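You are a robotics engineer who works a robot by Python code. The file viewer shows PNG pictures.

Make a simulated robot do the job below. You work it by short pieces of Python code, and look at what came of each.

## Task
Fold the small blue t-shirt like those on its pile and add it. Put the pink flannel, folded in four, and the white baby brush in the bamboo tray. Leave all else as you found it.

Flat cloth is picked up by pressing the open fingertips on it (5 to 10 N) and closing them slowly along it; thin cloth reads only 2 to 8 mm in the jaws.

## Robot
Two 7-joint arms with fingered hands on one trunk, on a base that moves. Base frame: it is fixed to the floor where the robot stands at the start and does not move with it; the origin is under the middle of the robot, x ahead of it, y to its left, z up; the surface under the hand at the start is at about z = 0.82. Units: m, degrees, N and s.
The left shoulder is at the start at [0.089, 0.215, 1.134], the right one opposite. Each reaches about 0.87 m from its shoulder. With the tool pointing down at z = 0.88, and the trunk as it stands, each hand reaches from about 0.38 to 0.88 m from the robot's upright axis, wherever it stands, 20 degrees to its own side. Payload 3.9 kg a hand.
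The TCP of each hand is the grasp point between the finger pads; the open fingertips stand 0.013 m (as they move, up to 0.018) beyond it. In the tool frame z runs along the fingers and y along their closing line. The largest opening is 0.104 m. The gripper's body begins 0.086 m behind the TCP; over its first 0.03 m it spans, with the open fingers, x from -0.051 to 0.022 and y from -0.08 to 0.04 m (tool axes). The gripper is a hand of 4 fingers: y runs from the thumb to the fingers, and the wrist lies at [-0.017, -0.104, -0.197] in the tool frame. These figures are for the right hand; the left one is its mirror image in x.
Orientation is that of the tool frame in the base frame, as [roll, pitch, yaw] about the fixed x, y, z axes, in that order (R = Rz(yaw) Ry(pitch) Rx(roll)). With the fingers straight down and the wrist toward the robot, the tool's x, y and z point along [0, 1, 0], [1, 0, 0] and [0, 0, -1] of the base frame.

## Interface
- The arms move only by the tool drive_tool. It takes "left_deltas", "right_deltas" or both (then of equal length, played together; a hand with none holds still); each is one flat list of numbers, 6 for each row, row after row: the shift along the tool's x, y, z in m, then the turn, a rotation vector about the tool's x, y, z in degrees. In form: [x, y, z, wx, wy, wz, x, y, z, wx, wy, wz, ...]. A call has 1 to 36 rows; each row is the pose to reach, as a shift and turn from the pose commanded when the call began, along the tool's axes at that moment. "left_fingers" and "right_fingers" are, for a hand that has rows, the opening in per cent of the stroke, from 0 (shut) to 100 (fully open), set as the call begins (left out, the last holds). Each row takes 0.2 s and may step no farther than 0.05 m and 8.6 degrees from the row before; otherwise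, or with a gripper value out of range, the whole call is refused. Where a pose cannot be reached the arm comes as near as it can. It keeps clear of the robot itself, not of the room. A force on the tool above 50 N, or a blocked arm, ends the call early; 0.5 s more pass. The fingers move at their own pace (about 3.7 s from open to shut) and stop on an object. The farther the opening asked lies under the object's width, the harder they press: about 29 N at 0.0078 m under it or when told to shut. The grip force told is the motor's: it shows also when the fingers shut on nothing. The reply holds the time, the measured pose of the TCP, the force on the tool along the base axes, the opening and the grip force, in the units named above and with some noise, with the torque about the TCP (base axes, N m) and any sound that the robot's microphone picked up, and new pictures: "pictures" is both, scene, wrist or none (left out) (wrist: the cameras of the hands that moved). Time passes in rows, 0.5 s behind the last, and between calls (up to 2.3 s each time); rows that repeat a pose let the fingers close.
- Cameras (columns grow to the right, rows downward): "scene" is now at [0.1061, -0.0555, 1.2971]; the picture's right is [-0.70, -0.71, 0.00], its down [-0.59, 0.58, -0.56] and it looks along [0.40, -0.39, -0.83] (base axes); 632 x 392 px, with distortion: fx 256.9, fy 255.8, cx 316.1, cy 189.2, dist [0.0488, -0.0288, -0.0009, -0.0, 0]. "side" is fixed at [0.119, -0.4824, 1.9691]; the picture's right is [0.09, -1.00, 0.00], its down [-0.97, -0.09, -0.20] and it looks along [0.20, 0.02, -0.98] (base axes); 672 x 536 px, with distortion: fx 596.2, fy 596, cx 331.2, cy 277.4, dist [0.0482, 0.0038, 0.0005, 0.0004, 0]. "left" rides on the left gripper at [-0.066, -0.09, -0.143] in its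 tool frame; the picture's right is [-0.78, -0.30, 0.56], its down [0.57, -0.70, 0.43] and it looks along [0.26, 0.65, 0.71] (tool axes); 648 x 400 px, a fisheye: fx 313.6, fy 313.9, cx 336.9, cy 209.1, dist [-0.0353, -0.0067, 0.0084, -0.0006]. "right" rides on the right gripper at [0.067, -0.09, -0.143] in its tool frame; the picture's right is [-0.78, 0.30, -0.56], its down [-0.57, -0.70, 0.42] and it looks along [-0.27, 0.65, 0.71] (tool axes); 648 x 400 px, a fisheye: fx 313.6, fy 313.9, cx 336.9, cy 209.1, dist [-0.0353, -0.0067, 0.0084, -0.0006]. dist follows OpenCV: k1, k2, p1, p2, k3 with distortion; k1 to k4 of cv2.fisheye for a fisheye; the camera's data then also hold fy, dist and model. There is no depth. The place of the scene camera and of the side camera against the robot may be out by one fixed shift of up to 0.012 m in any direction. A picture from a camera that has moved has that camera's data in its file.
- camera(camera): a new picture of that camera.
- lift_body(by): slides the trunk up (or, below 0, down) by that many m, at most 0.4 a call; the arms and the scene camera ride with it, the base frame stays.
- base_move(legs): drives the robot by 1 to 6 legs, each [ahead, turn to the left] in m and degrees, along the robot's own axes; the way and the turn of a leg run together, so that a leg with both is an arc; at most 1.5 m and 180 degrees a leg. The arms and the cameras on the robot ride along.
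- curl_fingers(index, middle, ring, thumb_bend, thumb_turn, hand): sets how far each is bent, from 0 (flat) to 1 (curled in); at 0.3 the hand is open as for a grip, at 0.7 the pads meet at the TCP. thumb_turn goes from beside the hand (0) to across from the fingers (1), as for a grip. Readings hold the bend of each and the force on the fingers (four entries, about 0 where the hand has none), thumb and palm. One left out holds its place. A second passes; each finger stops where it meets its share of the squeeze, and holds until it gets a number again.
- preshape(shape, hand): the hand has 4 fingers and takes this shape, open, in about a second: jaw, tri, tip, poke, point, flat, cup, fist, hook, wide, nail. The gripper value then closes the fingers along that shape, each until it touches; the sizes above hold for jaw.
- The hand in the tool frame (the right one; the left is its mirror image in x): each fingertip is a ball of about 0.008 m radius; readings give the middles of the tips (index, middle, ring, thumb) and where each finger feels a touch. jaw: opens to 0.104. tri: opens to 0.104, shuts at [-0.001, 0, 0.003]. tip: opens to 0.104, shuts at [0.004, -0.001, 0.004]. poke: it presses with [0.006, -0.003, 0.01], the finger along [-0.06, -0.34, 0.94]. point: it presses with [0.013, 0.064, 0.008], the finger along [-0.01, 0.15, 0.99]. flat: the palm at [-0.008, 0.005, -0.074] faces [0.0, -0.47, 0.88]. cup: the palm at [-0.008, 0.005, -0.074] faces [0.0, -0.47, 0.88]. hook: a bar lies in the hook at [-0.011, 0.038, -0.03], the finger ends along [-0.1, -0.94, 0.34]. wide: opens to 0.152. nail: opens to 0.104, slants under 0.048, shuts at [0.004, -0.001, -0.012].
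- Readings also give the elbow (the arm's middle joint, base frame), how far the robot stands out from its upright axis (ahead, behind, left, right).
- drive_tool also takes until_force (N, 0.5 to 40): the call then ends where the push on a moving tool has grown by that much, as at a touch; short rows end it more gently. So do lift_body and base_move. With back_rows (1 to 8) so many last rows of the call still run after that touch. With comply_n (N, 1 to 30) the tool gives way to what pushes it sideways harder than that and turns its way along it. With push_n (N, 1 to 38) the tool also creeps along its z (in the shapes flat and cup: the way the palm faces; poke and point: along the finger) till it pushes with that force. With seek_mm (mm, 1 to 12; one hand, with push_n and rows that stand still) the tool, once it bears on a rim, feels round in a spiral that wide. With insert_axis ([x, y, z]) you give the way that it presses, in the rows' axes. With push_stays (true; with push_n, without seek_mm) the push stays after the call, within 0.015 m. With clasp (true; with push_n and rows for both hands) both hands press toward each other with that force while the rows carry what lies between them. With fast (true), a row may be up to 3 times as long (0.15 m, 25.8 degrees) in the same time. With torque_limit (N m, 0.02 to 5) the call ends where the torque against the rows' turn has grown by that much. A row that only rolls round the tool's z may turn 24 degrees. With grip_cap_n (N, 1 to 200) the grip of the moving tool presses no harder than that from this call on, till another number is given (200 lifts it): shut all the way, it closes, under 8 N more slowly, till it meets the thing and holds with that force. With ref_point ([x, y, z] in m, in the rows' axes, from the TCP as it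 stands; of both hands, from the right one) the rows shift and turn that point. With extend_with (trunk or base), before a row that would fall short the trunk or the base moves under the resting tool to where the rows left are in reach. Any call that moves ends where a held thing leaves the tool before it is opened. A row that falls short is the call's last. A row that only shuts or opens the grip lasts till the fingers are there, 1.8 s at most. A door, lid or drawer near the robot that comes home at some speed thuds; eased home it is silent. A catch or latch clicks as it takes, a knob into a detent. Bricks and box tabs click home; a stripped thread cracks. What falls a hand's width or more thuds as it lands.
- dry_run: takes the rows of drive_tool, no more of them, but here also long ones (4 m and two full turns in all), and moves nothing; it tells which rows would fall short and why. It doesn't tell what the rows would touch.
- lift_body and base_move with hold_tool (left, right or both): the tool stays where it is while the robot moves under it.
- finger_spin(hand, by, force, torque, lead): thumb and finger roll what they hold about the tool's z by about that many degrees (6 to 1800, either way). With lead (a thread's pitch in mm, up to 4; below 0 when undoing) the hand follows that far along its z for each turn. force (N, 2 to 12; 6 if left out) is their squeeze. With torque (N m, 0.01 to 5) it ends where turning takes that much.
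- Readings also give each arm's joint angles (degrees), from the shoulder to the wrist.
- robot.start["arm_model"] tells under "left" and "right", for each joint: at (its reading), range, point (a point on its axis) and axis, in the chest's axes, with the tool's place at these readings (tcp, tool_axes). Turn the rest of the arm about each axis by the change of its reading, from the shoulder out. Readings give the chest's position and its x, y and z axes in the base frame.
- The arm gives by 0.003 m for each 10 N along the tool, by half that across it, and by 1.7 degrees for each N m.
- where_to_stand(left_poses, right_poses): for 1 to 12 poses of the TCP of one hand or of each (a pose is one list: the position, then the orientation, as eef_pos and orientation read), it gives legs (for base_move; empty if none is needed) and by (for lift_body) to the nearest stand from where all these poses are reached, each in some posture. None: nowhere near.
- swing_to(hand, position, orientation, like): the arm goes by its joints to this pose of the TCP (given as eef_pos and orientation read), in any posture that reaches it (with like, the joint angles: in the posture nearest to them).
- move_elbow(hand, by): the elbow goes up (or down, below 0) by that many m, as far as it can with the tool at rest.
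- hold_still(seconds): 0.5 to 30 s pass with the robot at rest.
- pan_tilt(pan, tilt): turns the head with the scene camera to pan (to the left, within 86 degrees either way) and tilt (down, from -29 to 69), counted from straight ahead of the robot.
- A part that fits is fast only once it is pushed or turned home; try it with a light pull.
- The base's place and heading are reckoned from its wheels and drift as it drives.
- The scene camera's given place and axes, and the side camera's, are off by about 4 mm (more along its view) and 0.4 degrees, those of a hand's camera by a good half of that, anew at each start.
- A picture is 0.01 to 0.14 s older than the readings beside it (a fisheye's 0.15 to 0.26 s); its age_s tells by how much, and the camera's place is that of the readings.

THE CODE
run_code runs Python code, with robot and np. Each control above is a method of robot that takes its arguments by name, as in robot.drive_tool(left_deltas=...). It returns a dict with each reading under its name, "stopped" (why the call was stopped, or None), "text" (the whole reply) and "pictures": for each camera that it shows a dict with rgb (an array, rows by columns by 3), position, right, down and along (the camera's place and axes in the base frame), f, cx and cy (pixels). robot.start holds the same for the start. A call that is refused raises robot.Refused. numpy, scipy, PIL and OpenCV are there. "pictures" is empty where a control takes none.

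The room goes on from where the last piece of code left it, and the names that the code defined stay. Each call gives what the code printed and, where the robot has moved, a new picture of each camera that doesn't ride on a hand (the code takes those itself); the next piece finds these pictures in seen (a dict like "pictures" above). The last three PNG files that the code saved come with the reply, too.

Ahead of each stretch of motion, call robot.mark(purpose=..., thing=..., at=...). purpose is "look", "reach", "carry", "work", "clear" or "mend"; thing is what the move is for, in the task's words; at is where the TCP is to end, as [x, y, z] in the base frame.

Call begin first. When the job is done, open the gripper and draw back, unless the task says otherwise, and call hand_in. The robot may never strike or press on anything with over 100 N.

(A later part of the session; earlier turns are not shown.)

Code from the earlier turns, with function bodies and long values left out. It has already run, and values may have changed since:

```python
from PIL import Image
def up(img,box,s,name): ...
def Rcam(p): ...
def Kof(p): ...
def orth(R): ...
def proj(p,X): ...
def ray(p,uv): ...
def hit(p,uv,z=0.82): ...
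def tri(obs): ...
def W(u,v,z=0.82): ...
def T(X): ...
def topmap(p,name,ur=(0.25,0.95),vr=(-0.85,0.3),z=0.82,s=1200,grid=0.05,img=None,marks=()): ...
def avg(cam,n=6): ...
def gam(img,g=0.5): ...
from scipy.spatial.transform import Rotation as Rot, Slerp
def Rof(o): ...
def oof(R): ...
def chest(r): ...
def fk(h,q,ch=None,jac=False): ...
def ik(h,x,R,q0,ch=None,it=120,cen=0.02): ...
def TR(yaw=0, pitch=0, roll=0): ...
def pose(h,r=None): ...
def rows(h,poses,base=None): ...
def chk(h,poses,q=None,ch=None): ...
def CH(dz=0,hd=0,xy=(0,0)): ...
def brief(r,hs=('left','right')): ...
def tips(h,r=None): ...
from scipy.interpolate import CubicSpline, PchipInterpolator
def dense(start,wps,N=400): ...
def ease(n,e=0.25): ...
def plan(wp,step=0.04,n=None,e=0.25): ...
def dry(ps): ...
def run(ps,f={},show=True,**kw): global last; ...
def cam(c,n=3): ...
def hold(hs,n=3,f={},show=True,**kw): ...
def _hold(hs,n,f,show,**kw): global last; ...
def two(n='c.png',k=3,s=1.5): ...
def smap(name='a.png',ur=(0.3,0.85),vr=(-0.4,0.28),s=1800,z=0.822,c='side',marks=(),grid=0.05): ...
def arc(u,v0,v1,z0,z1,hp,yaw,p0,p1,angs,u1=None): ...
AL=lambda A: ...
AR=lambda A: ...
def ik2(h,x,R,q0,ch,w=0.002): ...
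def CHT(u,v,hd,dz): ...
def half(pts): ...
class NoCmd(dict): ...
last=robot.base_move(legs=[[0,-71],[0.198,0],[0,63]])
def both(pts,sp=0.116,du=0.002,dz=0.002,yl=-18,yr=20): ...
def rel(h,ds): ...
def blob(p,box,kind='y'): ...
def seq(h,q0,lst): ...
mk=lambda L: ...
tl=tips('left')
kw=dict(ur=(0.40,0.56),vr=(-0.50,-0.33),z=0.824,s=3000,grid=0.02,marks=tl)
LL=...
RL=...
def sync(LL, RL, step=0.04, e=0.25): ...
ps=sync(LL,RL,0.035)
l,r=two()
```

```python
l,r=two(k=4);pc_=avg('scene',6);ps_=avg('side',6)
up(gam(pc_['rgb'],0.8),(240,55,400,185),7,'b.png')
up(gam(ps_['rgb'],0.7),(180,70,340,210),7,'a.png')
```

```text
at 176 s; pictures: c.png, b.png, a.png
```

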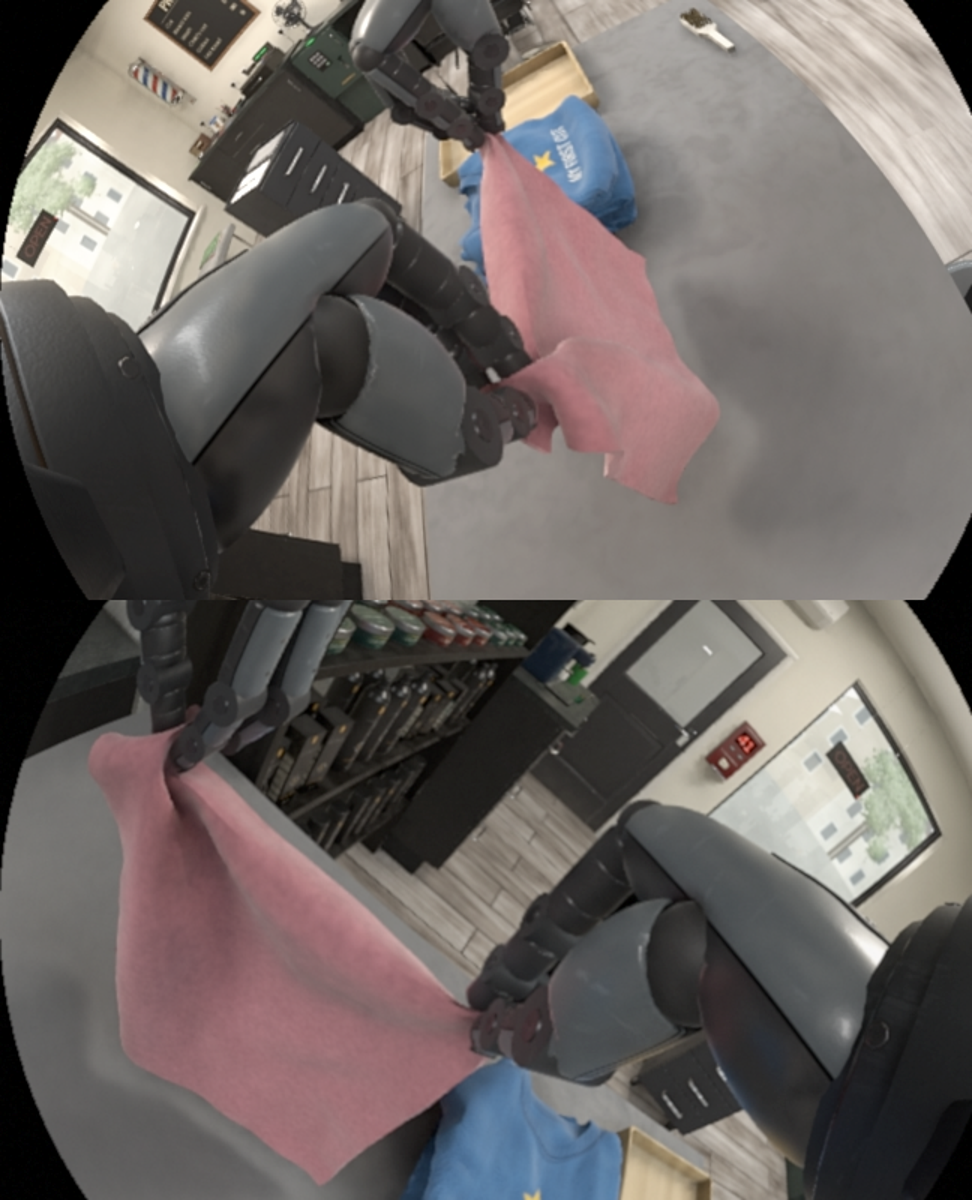

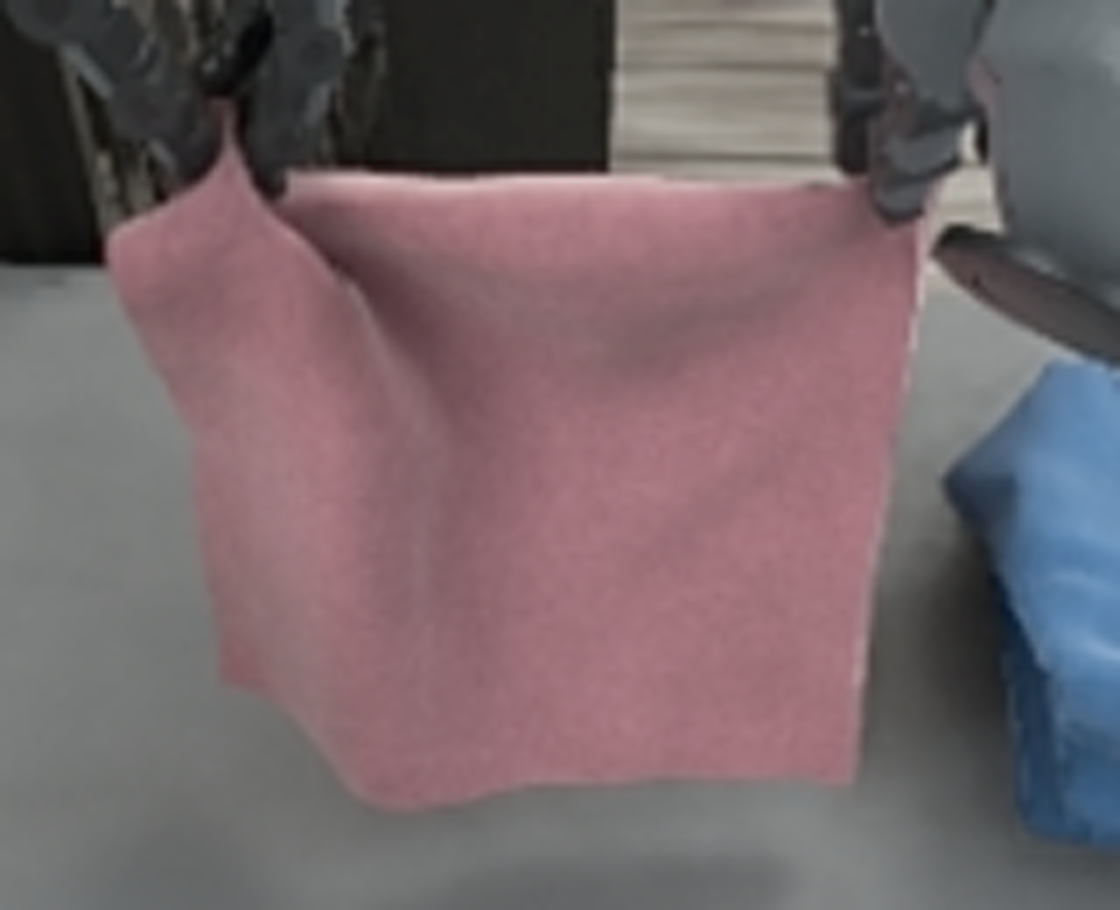

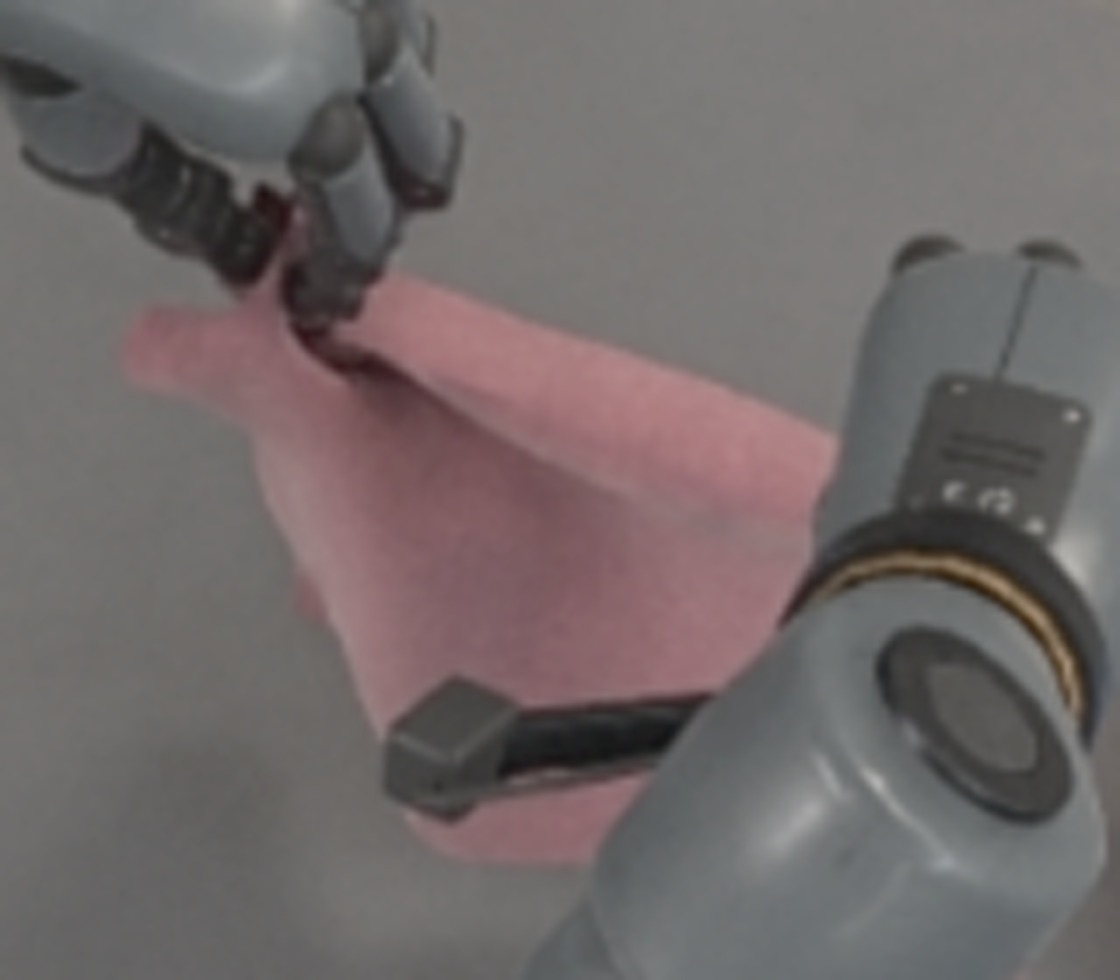

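```python
sc=lambda x,y:(240+x/7,55+y/7)
L_=lambda x,y:(x/1.5,y/1.5); R_=lambda x,y:(x/1.5,(y-600)/1.5)
for nm,obs in [('BR',[(pc_,sc(853,785)),(l,L_(643,256)),(r,R_(325,1184))]),('BL',[(pc_,sc(222,683)),(l,L_(675,503))]),('bulge',[(pc_,sc(400,807)),(l,L_(718,410)),(r,R_(128,1058))]),('TLwave',[(pc_,sc(108,255)),(r,R_(92,755))])]:
    X,e=tri(obs);print(nm,T(X).round(3),e)
```

```text
BR [ 0.58  -0.286  0.856] [0.0025, 0.0023, 0.0004]
BL [ 0.61  -0.059  0.865] [0.0017, 0.0017]
bulge [ 0.558 -0.123  0.858] [0.0029, 0.0036, 0.0051]
TLwave [ 0.58  -0.063  1.062] [0.0041, 0.0041]
at 176 s; pictures: none, as the robot has not moved
```

```python
robot.mark(purpose="work",thing="pink flannel: lay it out and fold in half",at=list(map(float,W(0.555,-0.072,0.915))))
P_=[(0.70,1.075,14),(0.745,1.062,14),(0.72,1.03,10),(0.66,0.985,5),(0.60,0.945,0),(0.555,0.915,0)]
vs=[-0.078,-0.072,-0.072,-0.072,-0.072,-0.072]
LL=[((u,v,z),(-78,0,0)) for (u,z,p),v in zip(P_,vs)]
RL=[((u,v-0.181,z),(6,p,0)) for (u,z,p),v in zip(P_,vs)]
ps=sync(LL,RL,0.025)
print(len(ps['left']))
if dry(ps): run(ps)
l,r=two()
Image.fromarray(cam('scene')['rgb']).resize((1264,784),Image.BICUBIC).save('b.png')
ps_=smap('a.png',(0.45,0.8),(-0.36,0.06),2400,0.823)
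```

```text
20
dry: every row is in reach
t 180.6 stopped: None chest z 1.1794
  left T [ 0.5559 -0.0718  0.9147] ori [-180.0, -0.1, -4.6] F [0.0, -0.7, -0.1] w 0.0053 gf 28.9 ff [0.1, 0.0, 0.0, 0.0, 0.1, 0.0] q [ 37.  84. -45. 129.  96. -48. -23.] elb [0.31 0.28 1.17]
  right T [ 0.5547 -0.2526  0.9149] ori [-179.8, 0.1, 79.3] F [-0.1, 0.2, 0.2] w 0.0 gf 28.3 ff [0.0, 0.1, 0.1, 0.1, 0.0, 0.0] q [ 43.  40. -59. 126.  24. -87.  66.] elb [ 0.29 -0.58  1.03]
   | left joints allow a turn about the tool's z of: [180.0, -130.0]
   | right joints allow a turn about the tool's z of: [40.0, -240.0]
at 181 s; pictures: scene, side, c.png, b.png, a.png
```

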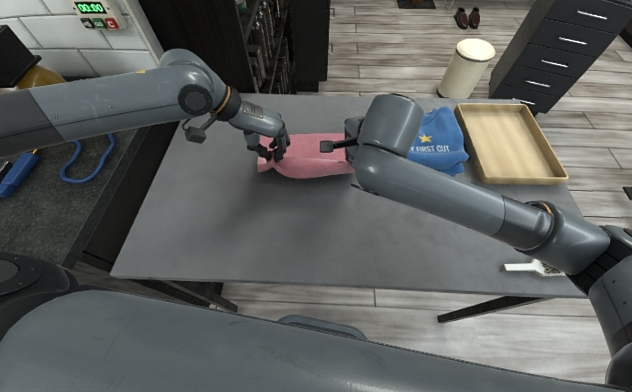

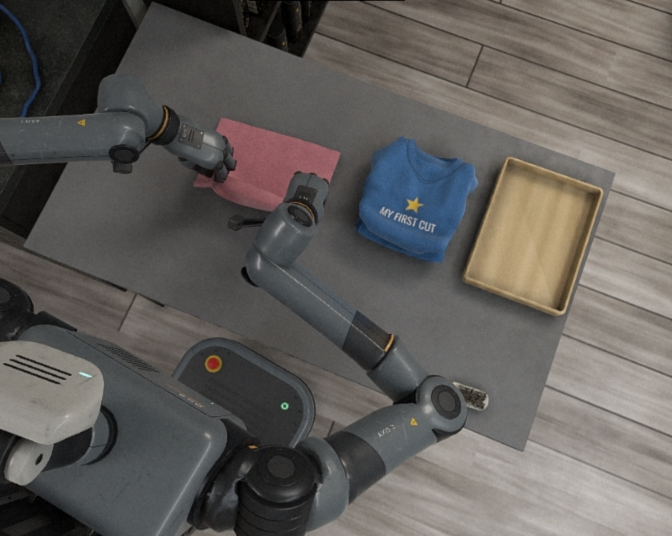

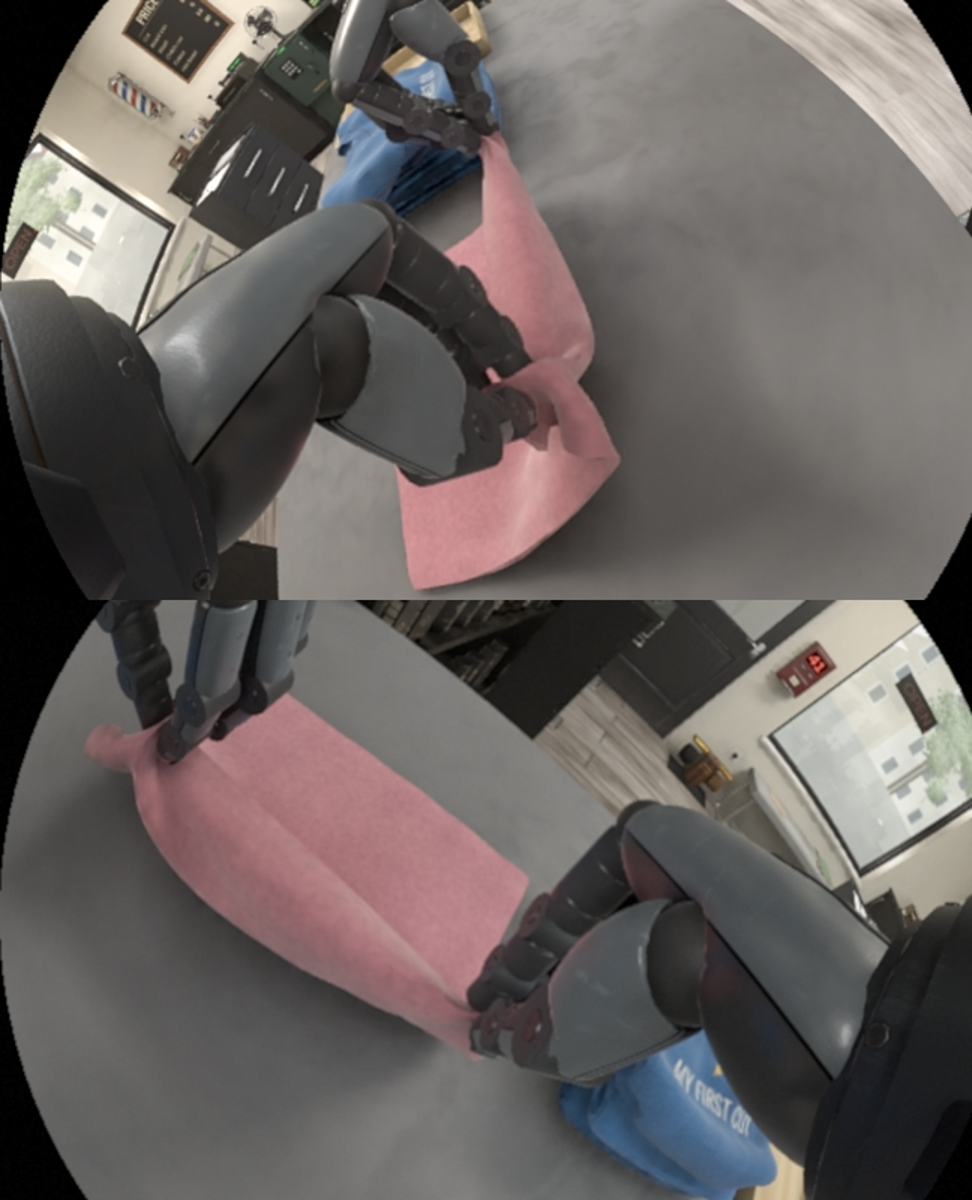

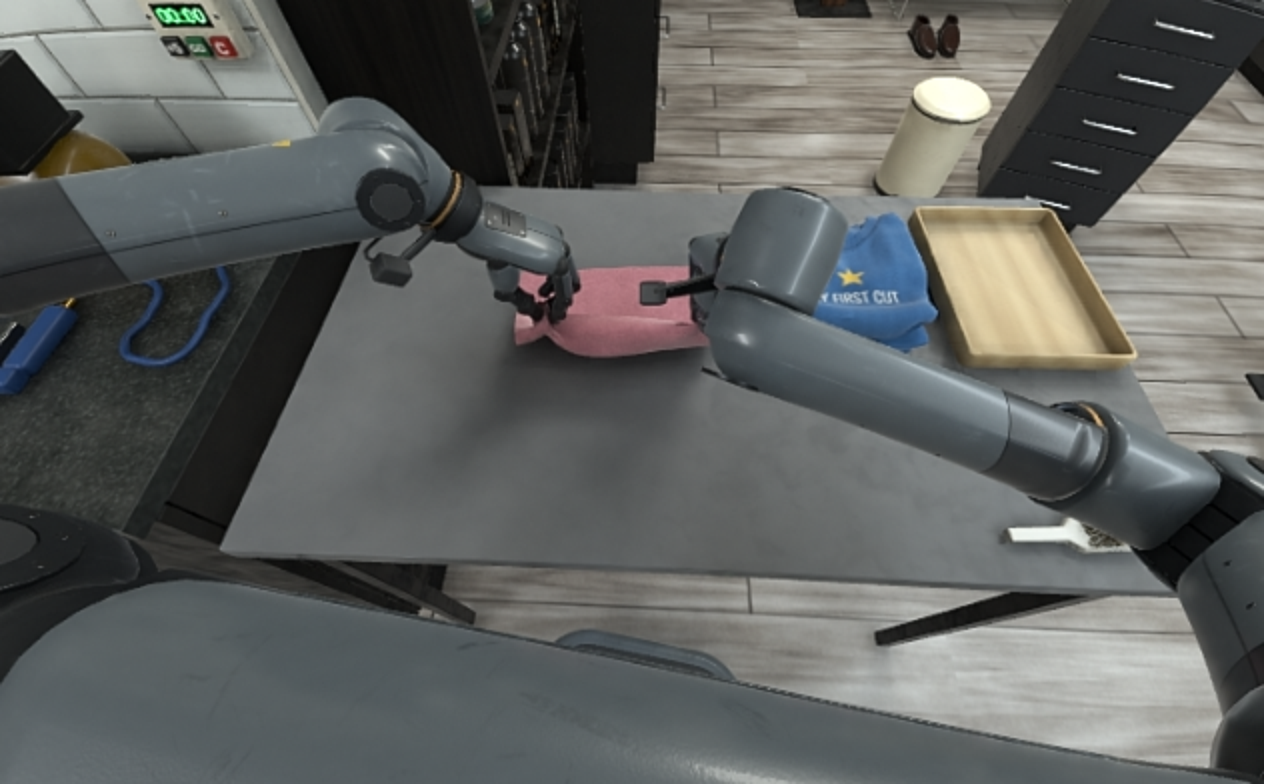

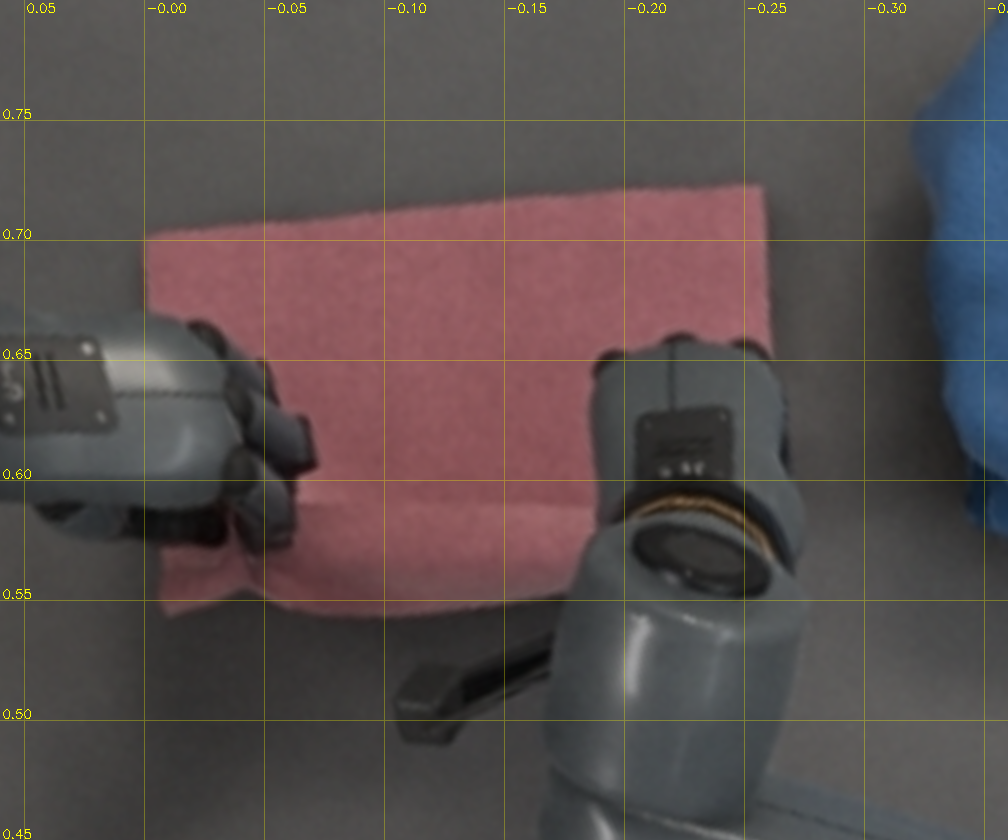

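```python
BLl=T(hit(l,L_(414,588),0.823)).reshape(-1);BRr=T(hit(r,R_(529,877),0.823)).reshape(-1);BLr=T(hit(r,R_(288,694),0.823)).reshape(-1)
print(BLl.round(3),BRr.round(3),BLr.round(3))
```

```text
[ 0.702 -0.012  0.823] [ 0.723 -0.261  0.823] [ 0.701 -0.024  0.823]
at 181 s; pictures: none, as the robot has not moved
```

```python
robot.mark(purpose="work",thing="pink flannel: fold in half",at=list(map(float,W(0.69,-0.067,0.85))))
LL=[((0.608,-0.07,0.908),(-77,0,0)),((0.66,-0.068,0.88),(-75,0,0)),((0.688,-0.067,0.851),(-74,0,0))]
RL=[((0.608,-0.25,0.908),(7,2,0)),((0.659,-0.248,0.88),(8,4,0)),((0.686,-0.247,0.85),(8,4,0))]
ps=sync(LL,RL,0.02)
print(len(ps['left']))
if dry(ps): run(ps)
l,r=two()
ps_=smap('a.png',(0.52,0.8),(-0.33,0.05),2800,0.826)
kw=dict(ur=(0.56,0.76),vr=(-0.30,0.03),z=0.827,s=3000,grid=0.02,marks=list(tips('left'))+list(tips('right')))
Image.fromarray(np.vstack([topmap(p,None,img=gam(p['rgb'],0.85),**kw) for p in (l,r)])).save('b.png')
```

```text
10
dry: every row is in reach
t 183.0 stopped: None chest z 1.1793
  left T [ 0.6885 -0.0669  0.8511] ori [179.8, -0.1, -1.0] F [0.0, -0.5, 0.0] w 0.0053 gf 29.0 ff [0.1, 0.1, 0.1, 0.0, 0.0, 0.0] q [ 45.  61. -50.  94.  94. -54. -36.] elb [0.38 0.22 1.1 ]
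  right T [ 0.6859 -0.2472  0.8502] ori [176.0, -0.3, 81.1] F [-0.5, 0.3, 0.7] w 0.0 gf 28.9 ff [0.1, 0.1, 0.0, 0.0, 0.1, 0.0] q [ 48.  30. -62.  94.  22. -65.  59.] elb [ 0.33 -0.53  1.03]
   | left joints allow a turn about the tool's z of: [140.0, -120.0]
   | right joints allow a turn about the tool's z of: [110.0, -110.0]
at 188 s; pictures: scene, side, c.png, a.png, b.png
```

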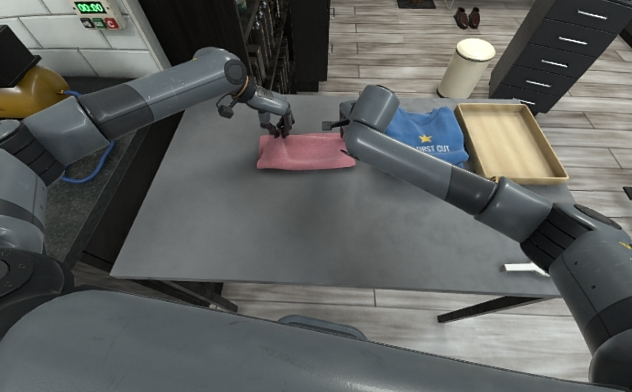

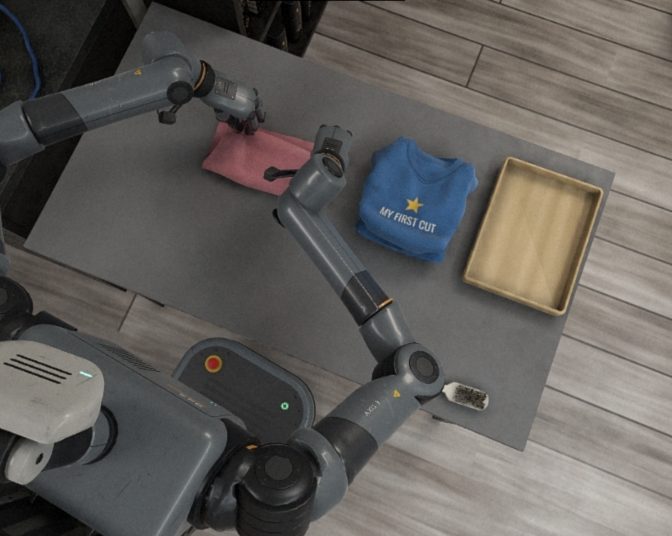

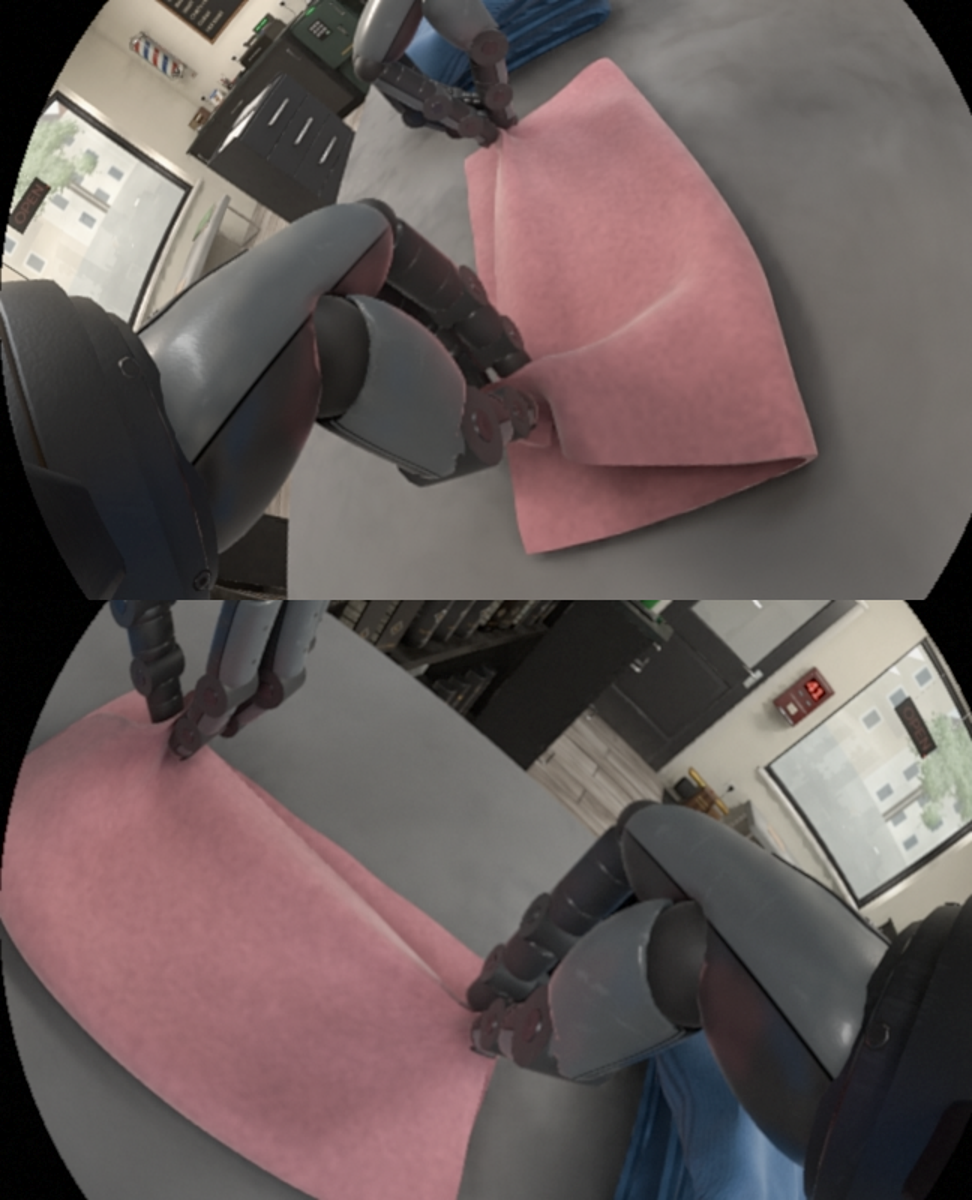

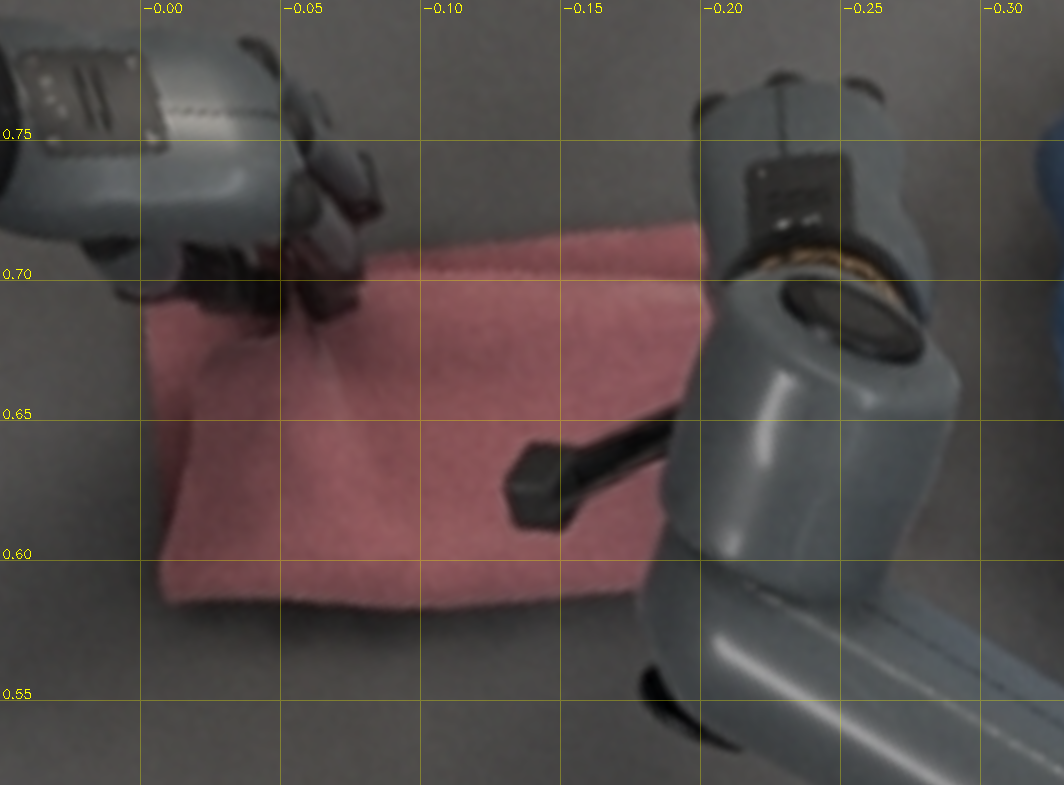

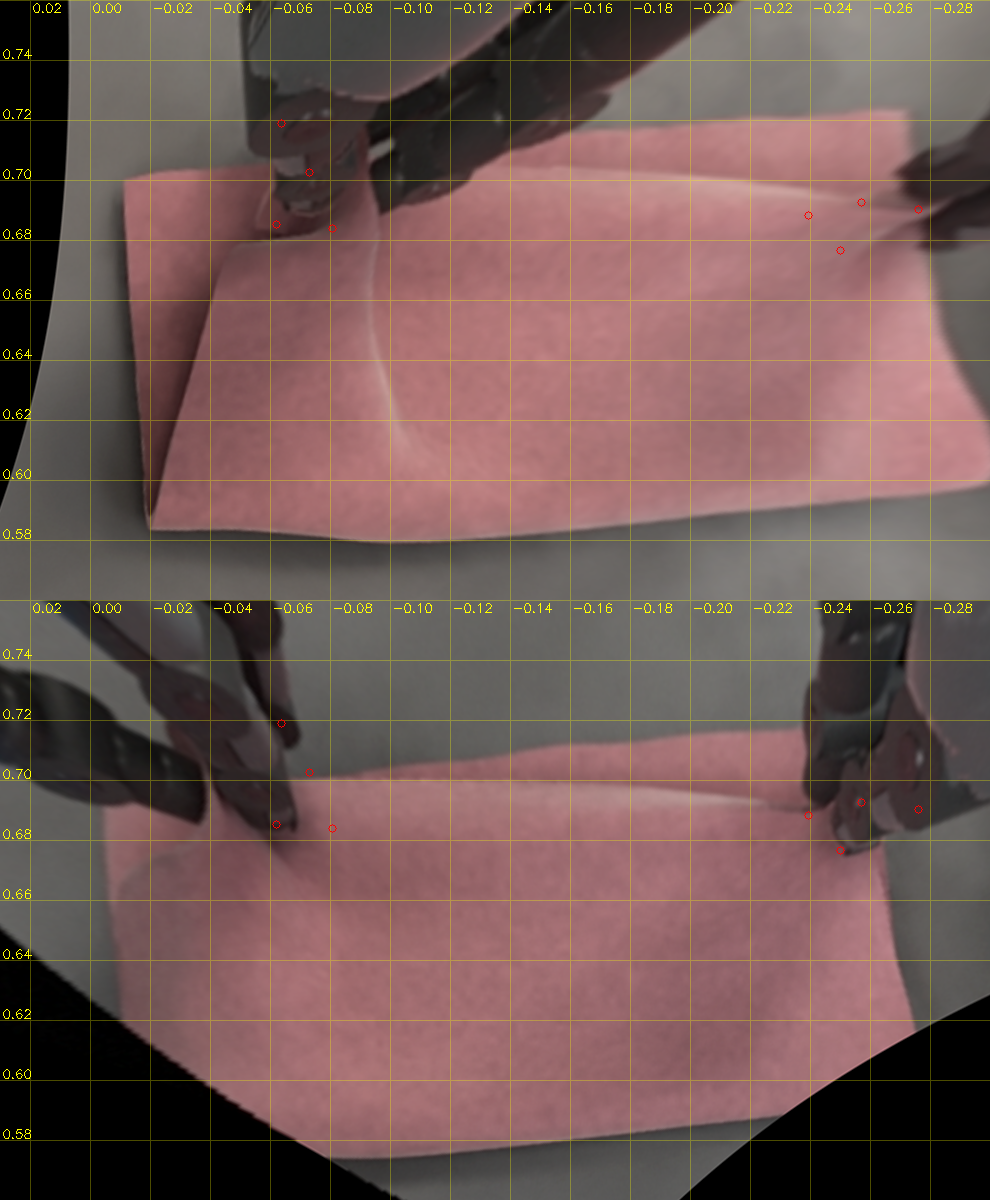

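```python
ps=sync([((0.691,-0.066,0.841),(-74,0,0))],[((0.692,-0.247,0.840),(8,4,0))],0.008)
run(ps,show=False)
robot.mark(purpose="clear",thing="pink flannel",at=list(map(float,W(0.69,-0.05,0.89))))
x={'left':rel('left',[(0,0.001*i,0) for i in range(1,8)]),'right':rel('right',[(0.0004*i,0,0) for i in range(1,8)])}
run(x,{'left':36,'right':36})
ps=sync([((0.691,-0.057,0.86),(-74,0,0)),((0.685,-0.045,0.89),(-74,0,0))],[((0.694,-0.247,0.86),(8,4,0)),((0.685,-0.245,0.89),(15,2,0))],0.02)
run(ps)
l,r=two()
ps_=smap('a.png',(0.52,0.8),(-0.33,0.05),2800,0.826)
kw=dict(ur=(0.56,0.76),vr=(-0.30,0.03),z=0.827,s=3000,grid=0.02)
Image.fromarray(np.vstack([topmap(p,None,img=gam(p['rgb'],0.85),**kw) for p in (l,r)])).save('b.png')
```

```text
t 191.3 stopped: None chest z 1.1791
  left T [ 0.6908 -0.059   0.8416] ori [-179.8, -0.2, -0.4] F [0.0, -0.6, 0.7] w 0.0389 gf 0.0 ff [0.0, 0.1, 0.1, 0.1, 0.0, 0.1] q [ 45.  61. -52.  93.  95. -53. -37.] elb [0.38 0.22 1.1 ]
  right T [ 0.6951 -0.2472  0.8406] ori [176.1, 0.2, 81.6] F [-0.9, 0.2, 2.2] w 0.04 gf 0.0 ff [0.0, 0.0, 0.1, 0.1, 0.0, 0.0] q [ 49.  29. -63.  90.  23. -63.  58.] elb [ 0.33 -0.53  1.02]
   | left joints allow a turn about the tool's z of: [140.0, -120.0]
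   | right joints allow a turn about the tool's z of: [100.0, -100.0]
t 192.7 stopped: None chest z 1.1789
  left T [ 0.6855 -0.0447  0.8894] ori [-180.0, 0.1, -0.9] F [0.5, -0.2, 0.2] w 0.0384 gf 0.1 ff [0.0, 0.1, 0.1, 0.0, 0.0, 0.1] q [ 46.  66. -48.  97.  99. -57. -36.] elb [0.37 0.24 1.12]
  right T [ 0.6852 -0.2445  0.8894] ori [177.5, 0.0, 88.2] F [-0.2, 0.1, 0.4] w 0.0382 gf 0.0 ff [0.0, 0.0, 0.1, 0.0, 0.1, 0.0] q [ 52.  32. -60.  97.  32. -66.  50.] elb [ 0.34 -0.54  1.04]
   | left joints allow a turn about the tool's z of: [150.0, -180.0]
   | right joints allow a turn about the tool's z of: [120.0, -110.0]
at 193 s; pictures: scene, side, c.png, a.png, b.png
```

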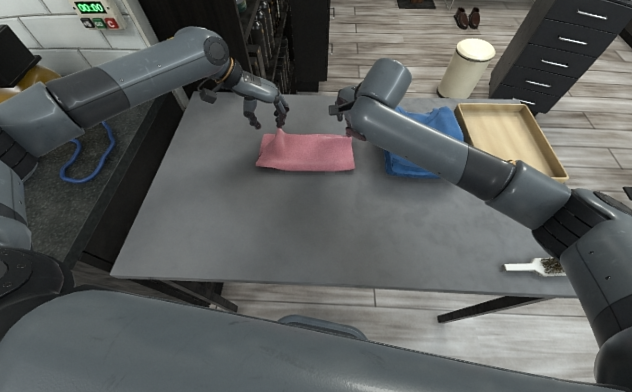

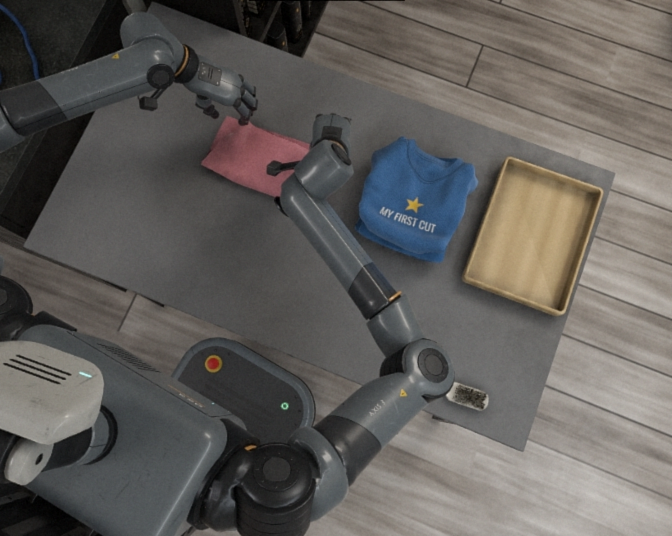

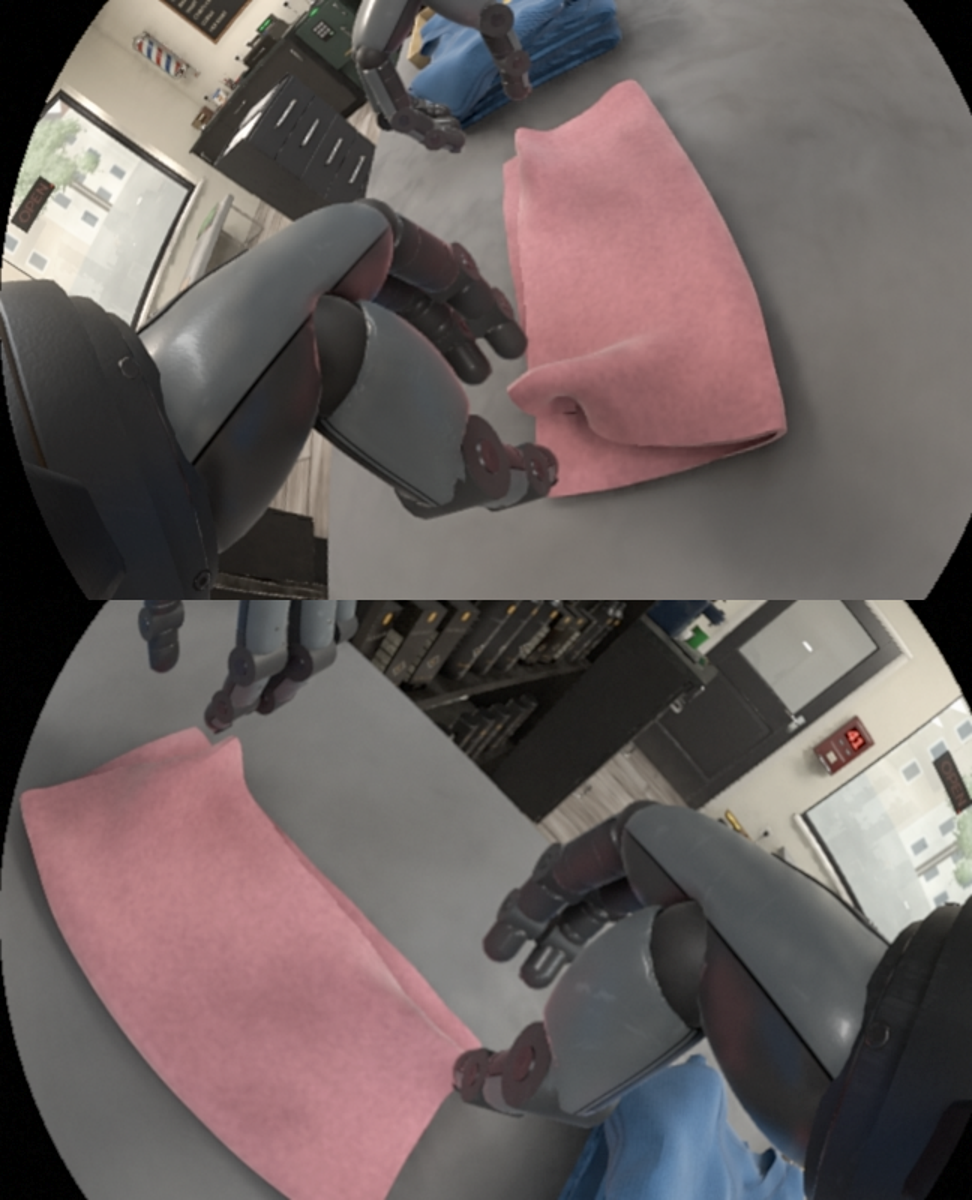

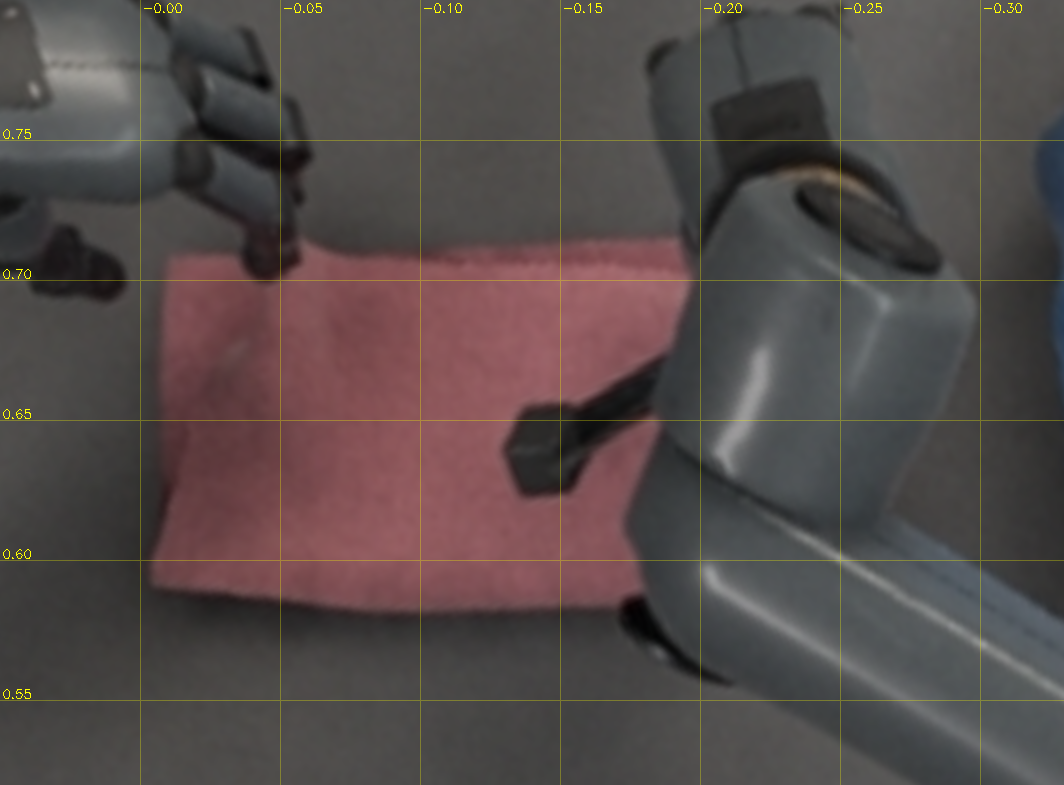

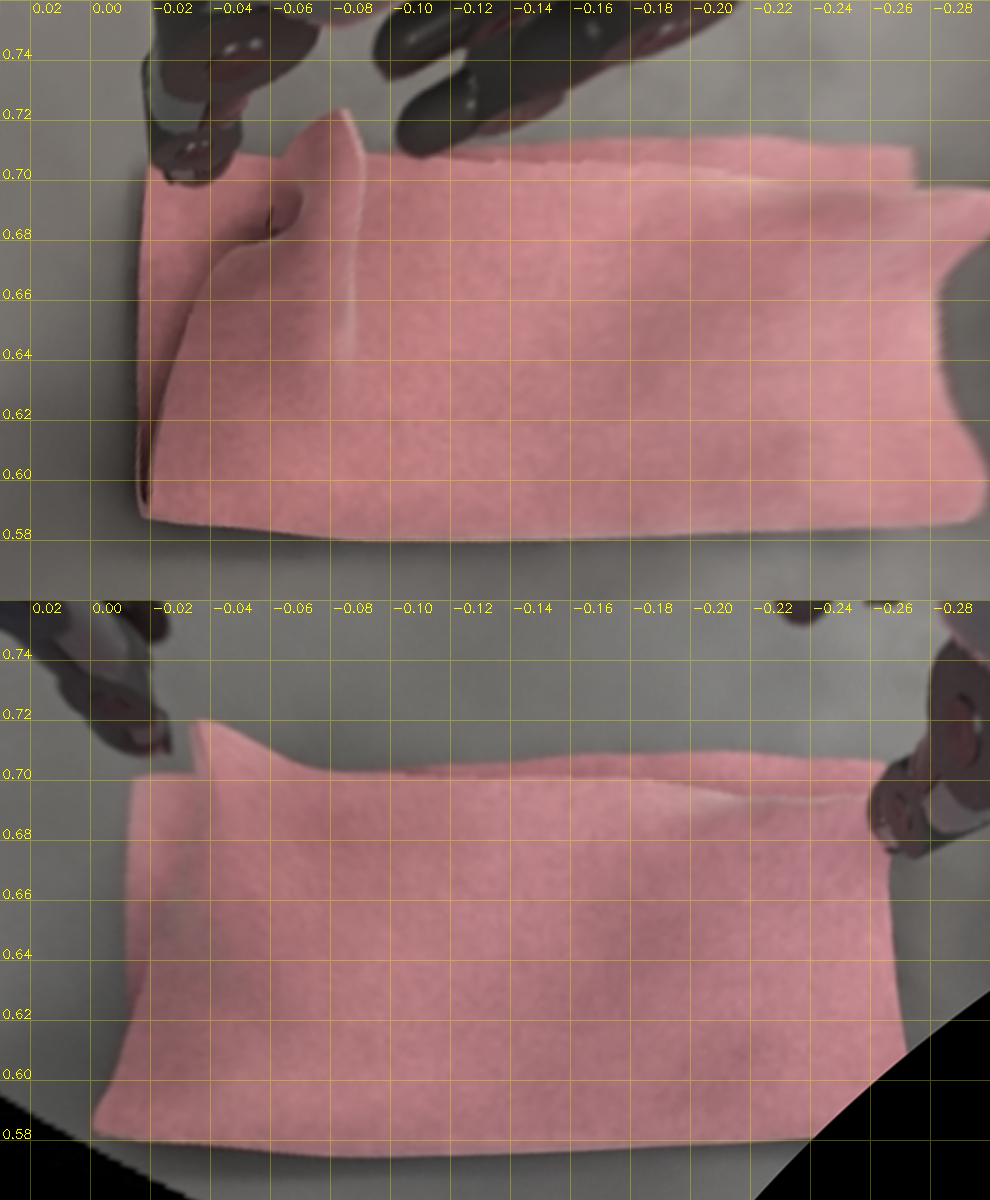

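```python
robot.mark(purpose="reach",thing="pink flannel: its middle line",at=list(map(float,W(0.643,-0.139,0.865))))
LL=[((0.675,-0.01,0.91),(-72,0,0)),((0.66,0.03,0.925),(-68,0,0)),((0.65,0.05,0.93),(-66,0,0))]
RL=[((0.668,-0.205,0.897),(45,0,0)),((0.648,-0.153,0.888),(82,0,0)),((0.643,-0.139,0.865),(91,1,0))]
ps=sync(LL,RL,0.045)
print(len(ps['left']))
if dry(ps): run(ps,{'right':42})
l,r=two()
kw=dict(ur=(0.56,0.76),vr=(-0.30,0.03),z=0.827,s=3000,grid=0.02,marks=list(tips('right')))
Image.fromarray(np.vstack([topmap(p,None,img=gam(p['rgb'],0.85),**kw) for p in (l,r)])).save('b.png')
print(np.round(tips('right'),4))
```

```text
13
dry: every row is in reach
t 195.8 stopped: None chest z 1.1789
  left T [0.6499 0.0494 0.9304] ori [179.6, 0.1, 7.3] F [0.4, -0.5, -0.3] w 0.0384 gf 0.0 ff [0.0, 0.0, 0.0, 0.0, 0.0, 0.1] q [ 35.  86. -38. 108. 109. -54. -36.] elb [0.3  0.29 1.18]
  right T [ 0.6427 -0.1391  0.8656] ori [179.1, -0.2, 164.4] F [-0.2, -0.1, -0.5] w 0.0416 gf 0.0 ff [0.0, 0.0, 0.0, 0.1, 0.0, 0.0] q [ 65.  19. -58.  73.  90. -65. -44.] elb [ 0.39 -0.46  1.08]
   | left joints allow a turn about the tool's z of: [150.0, -180.0]
   | right joints allow a turn about the tool's z of: [160.0, -30.0]
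[[ 0.633  -0.1088  0.8626]
 [ 0.6527 -0.1097  0.8618]
 [ 0.6739 -0.109   0.8656]
 [ 0.6434 -0.1696  0.8619]]
at 196 s; pictures: scene, side, c.png, b.png
```

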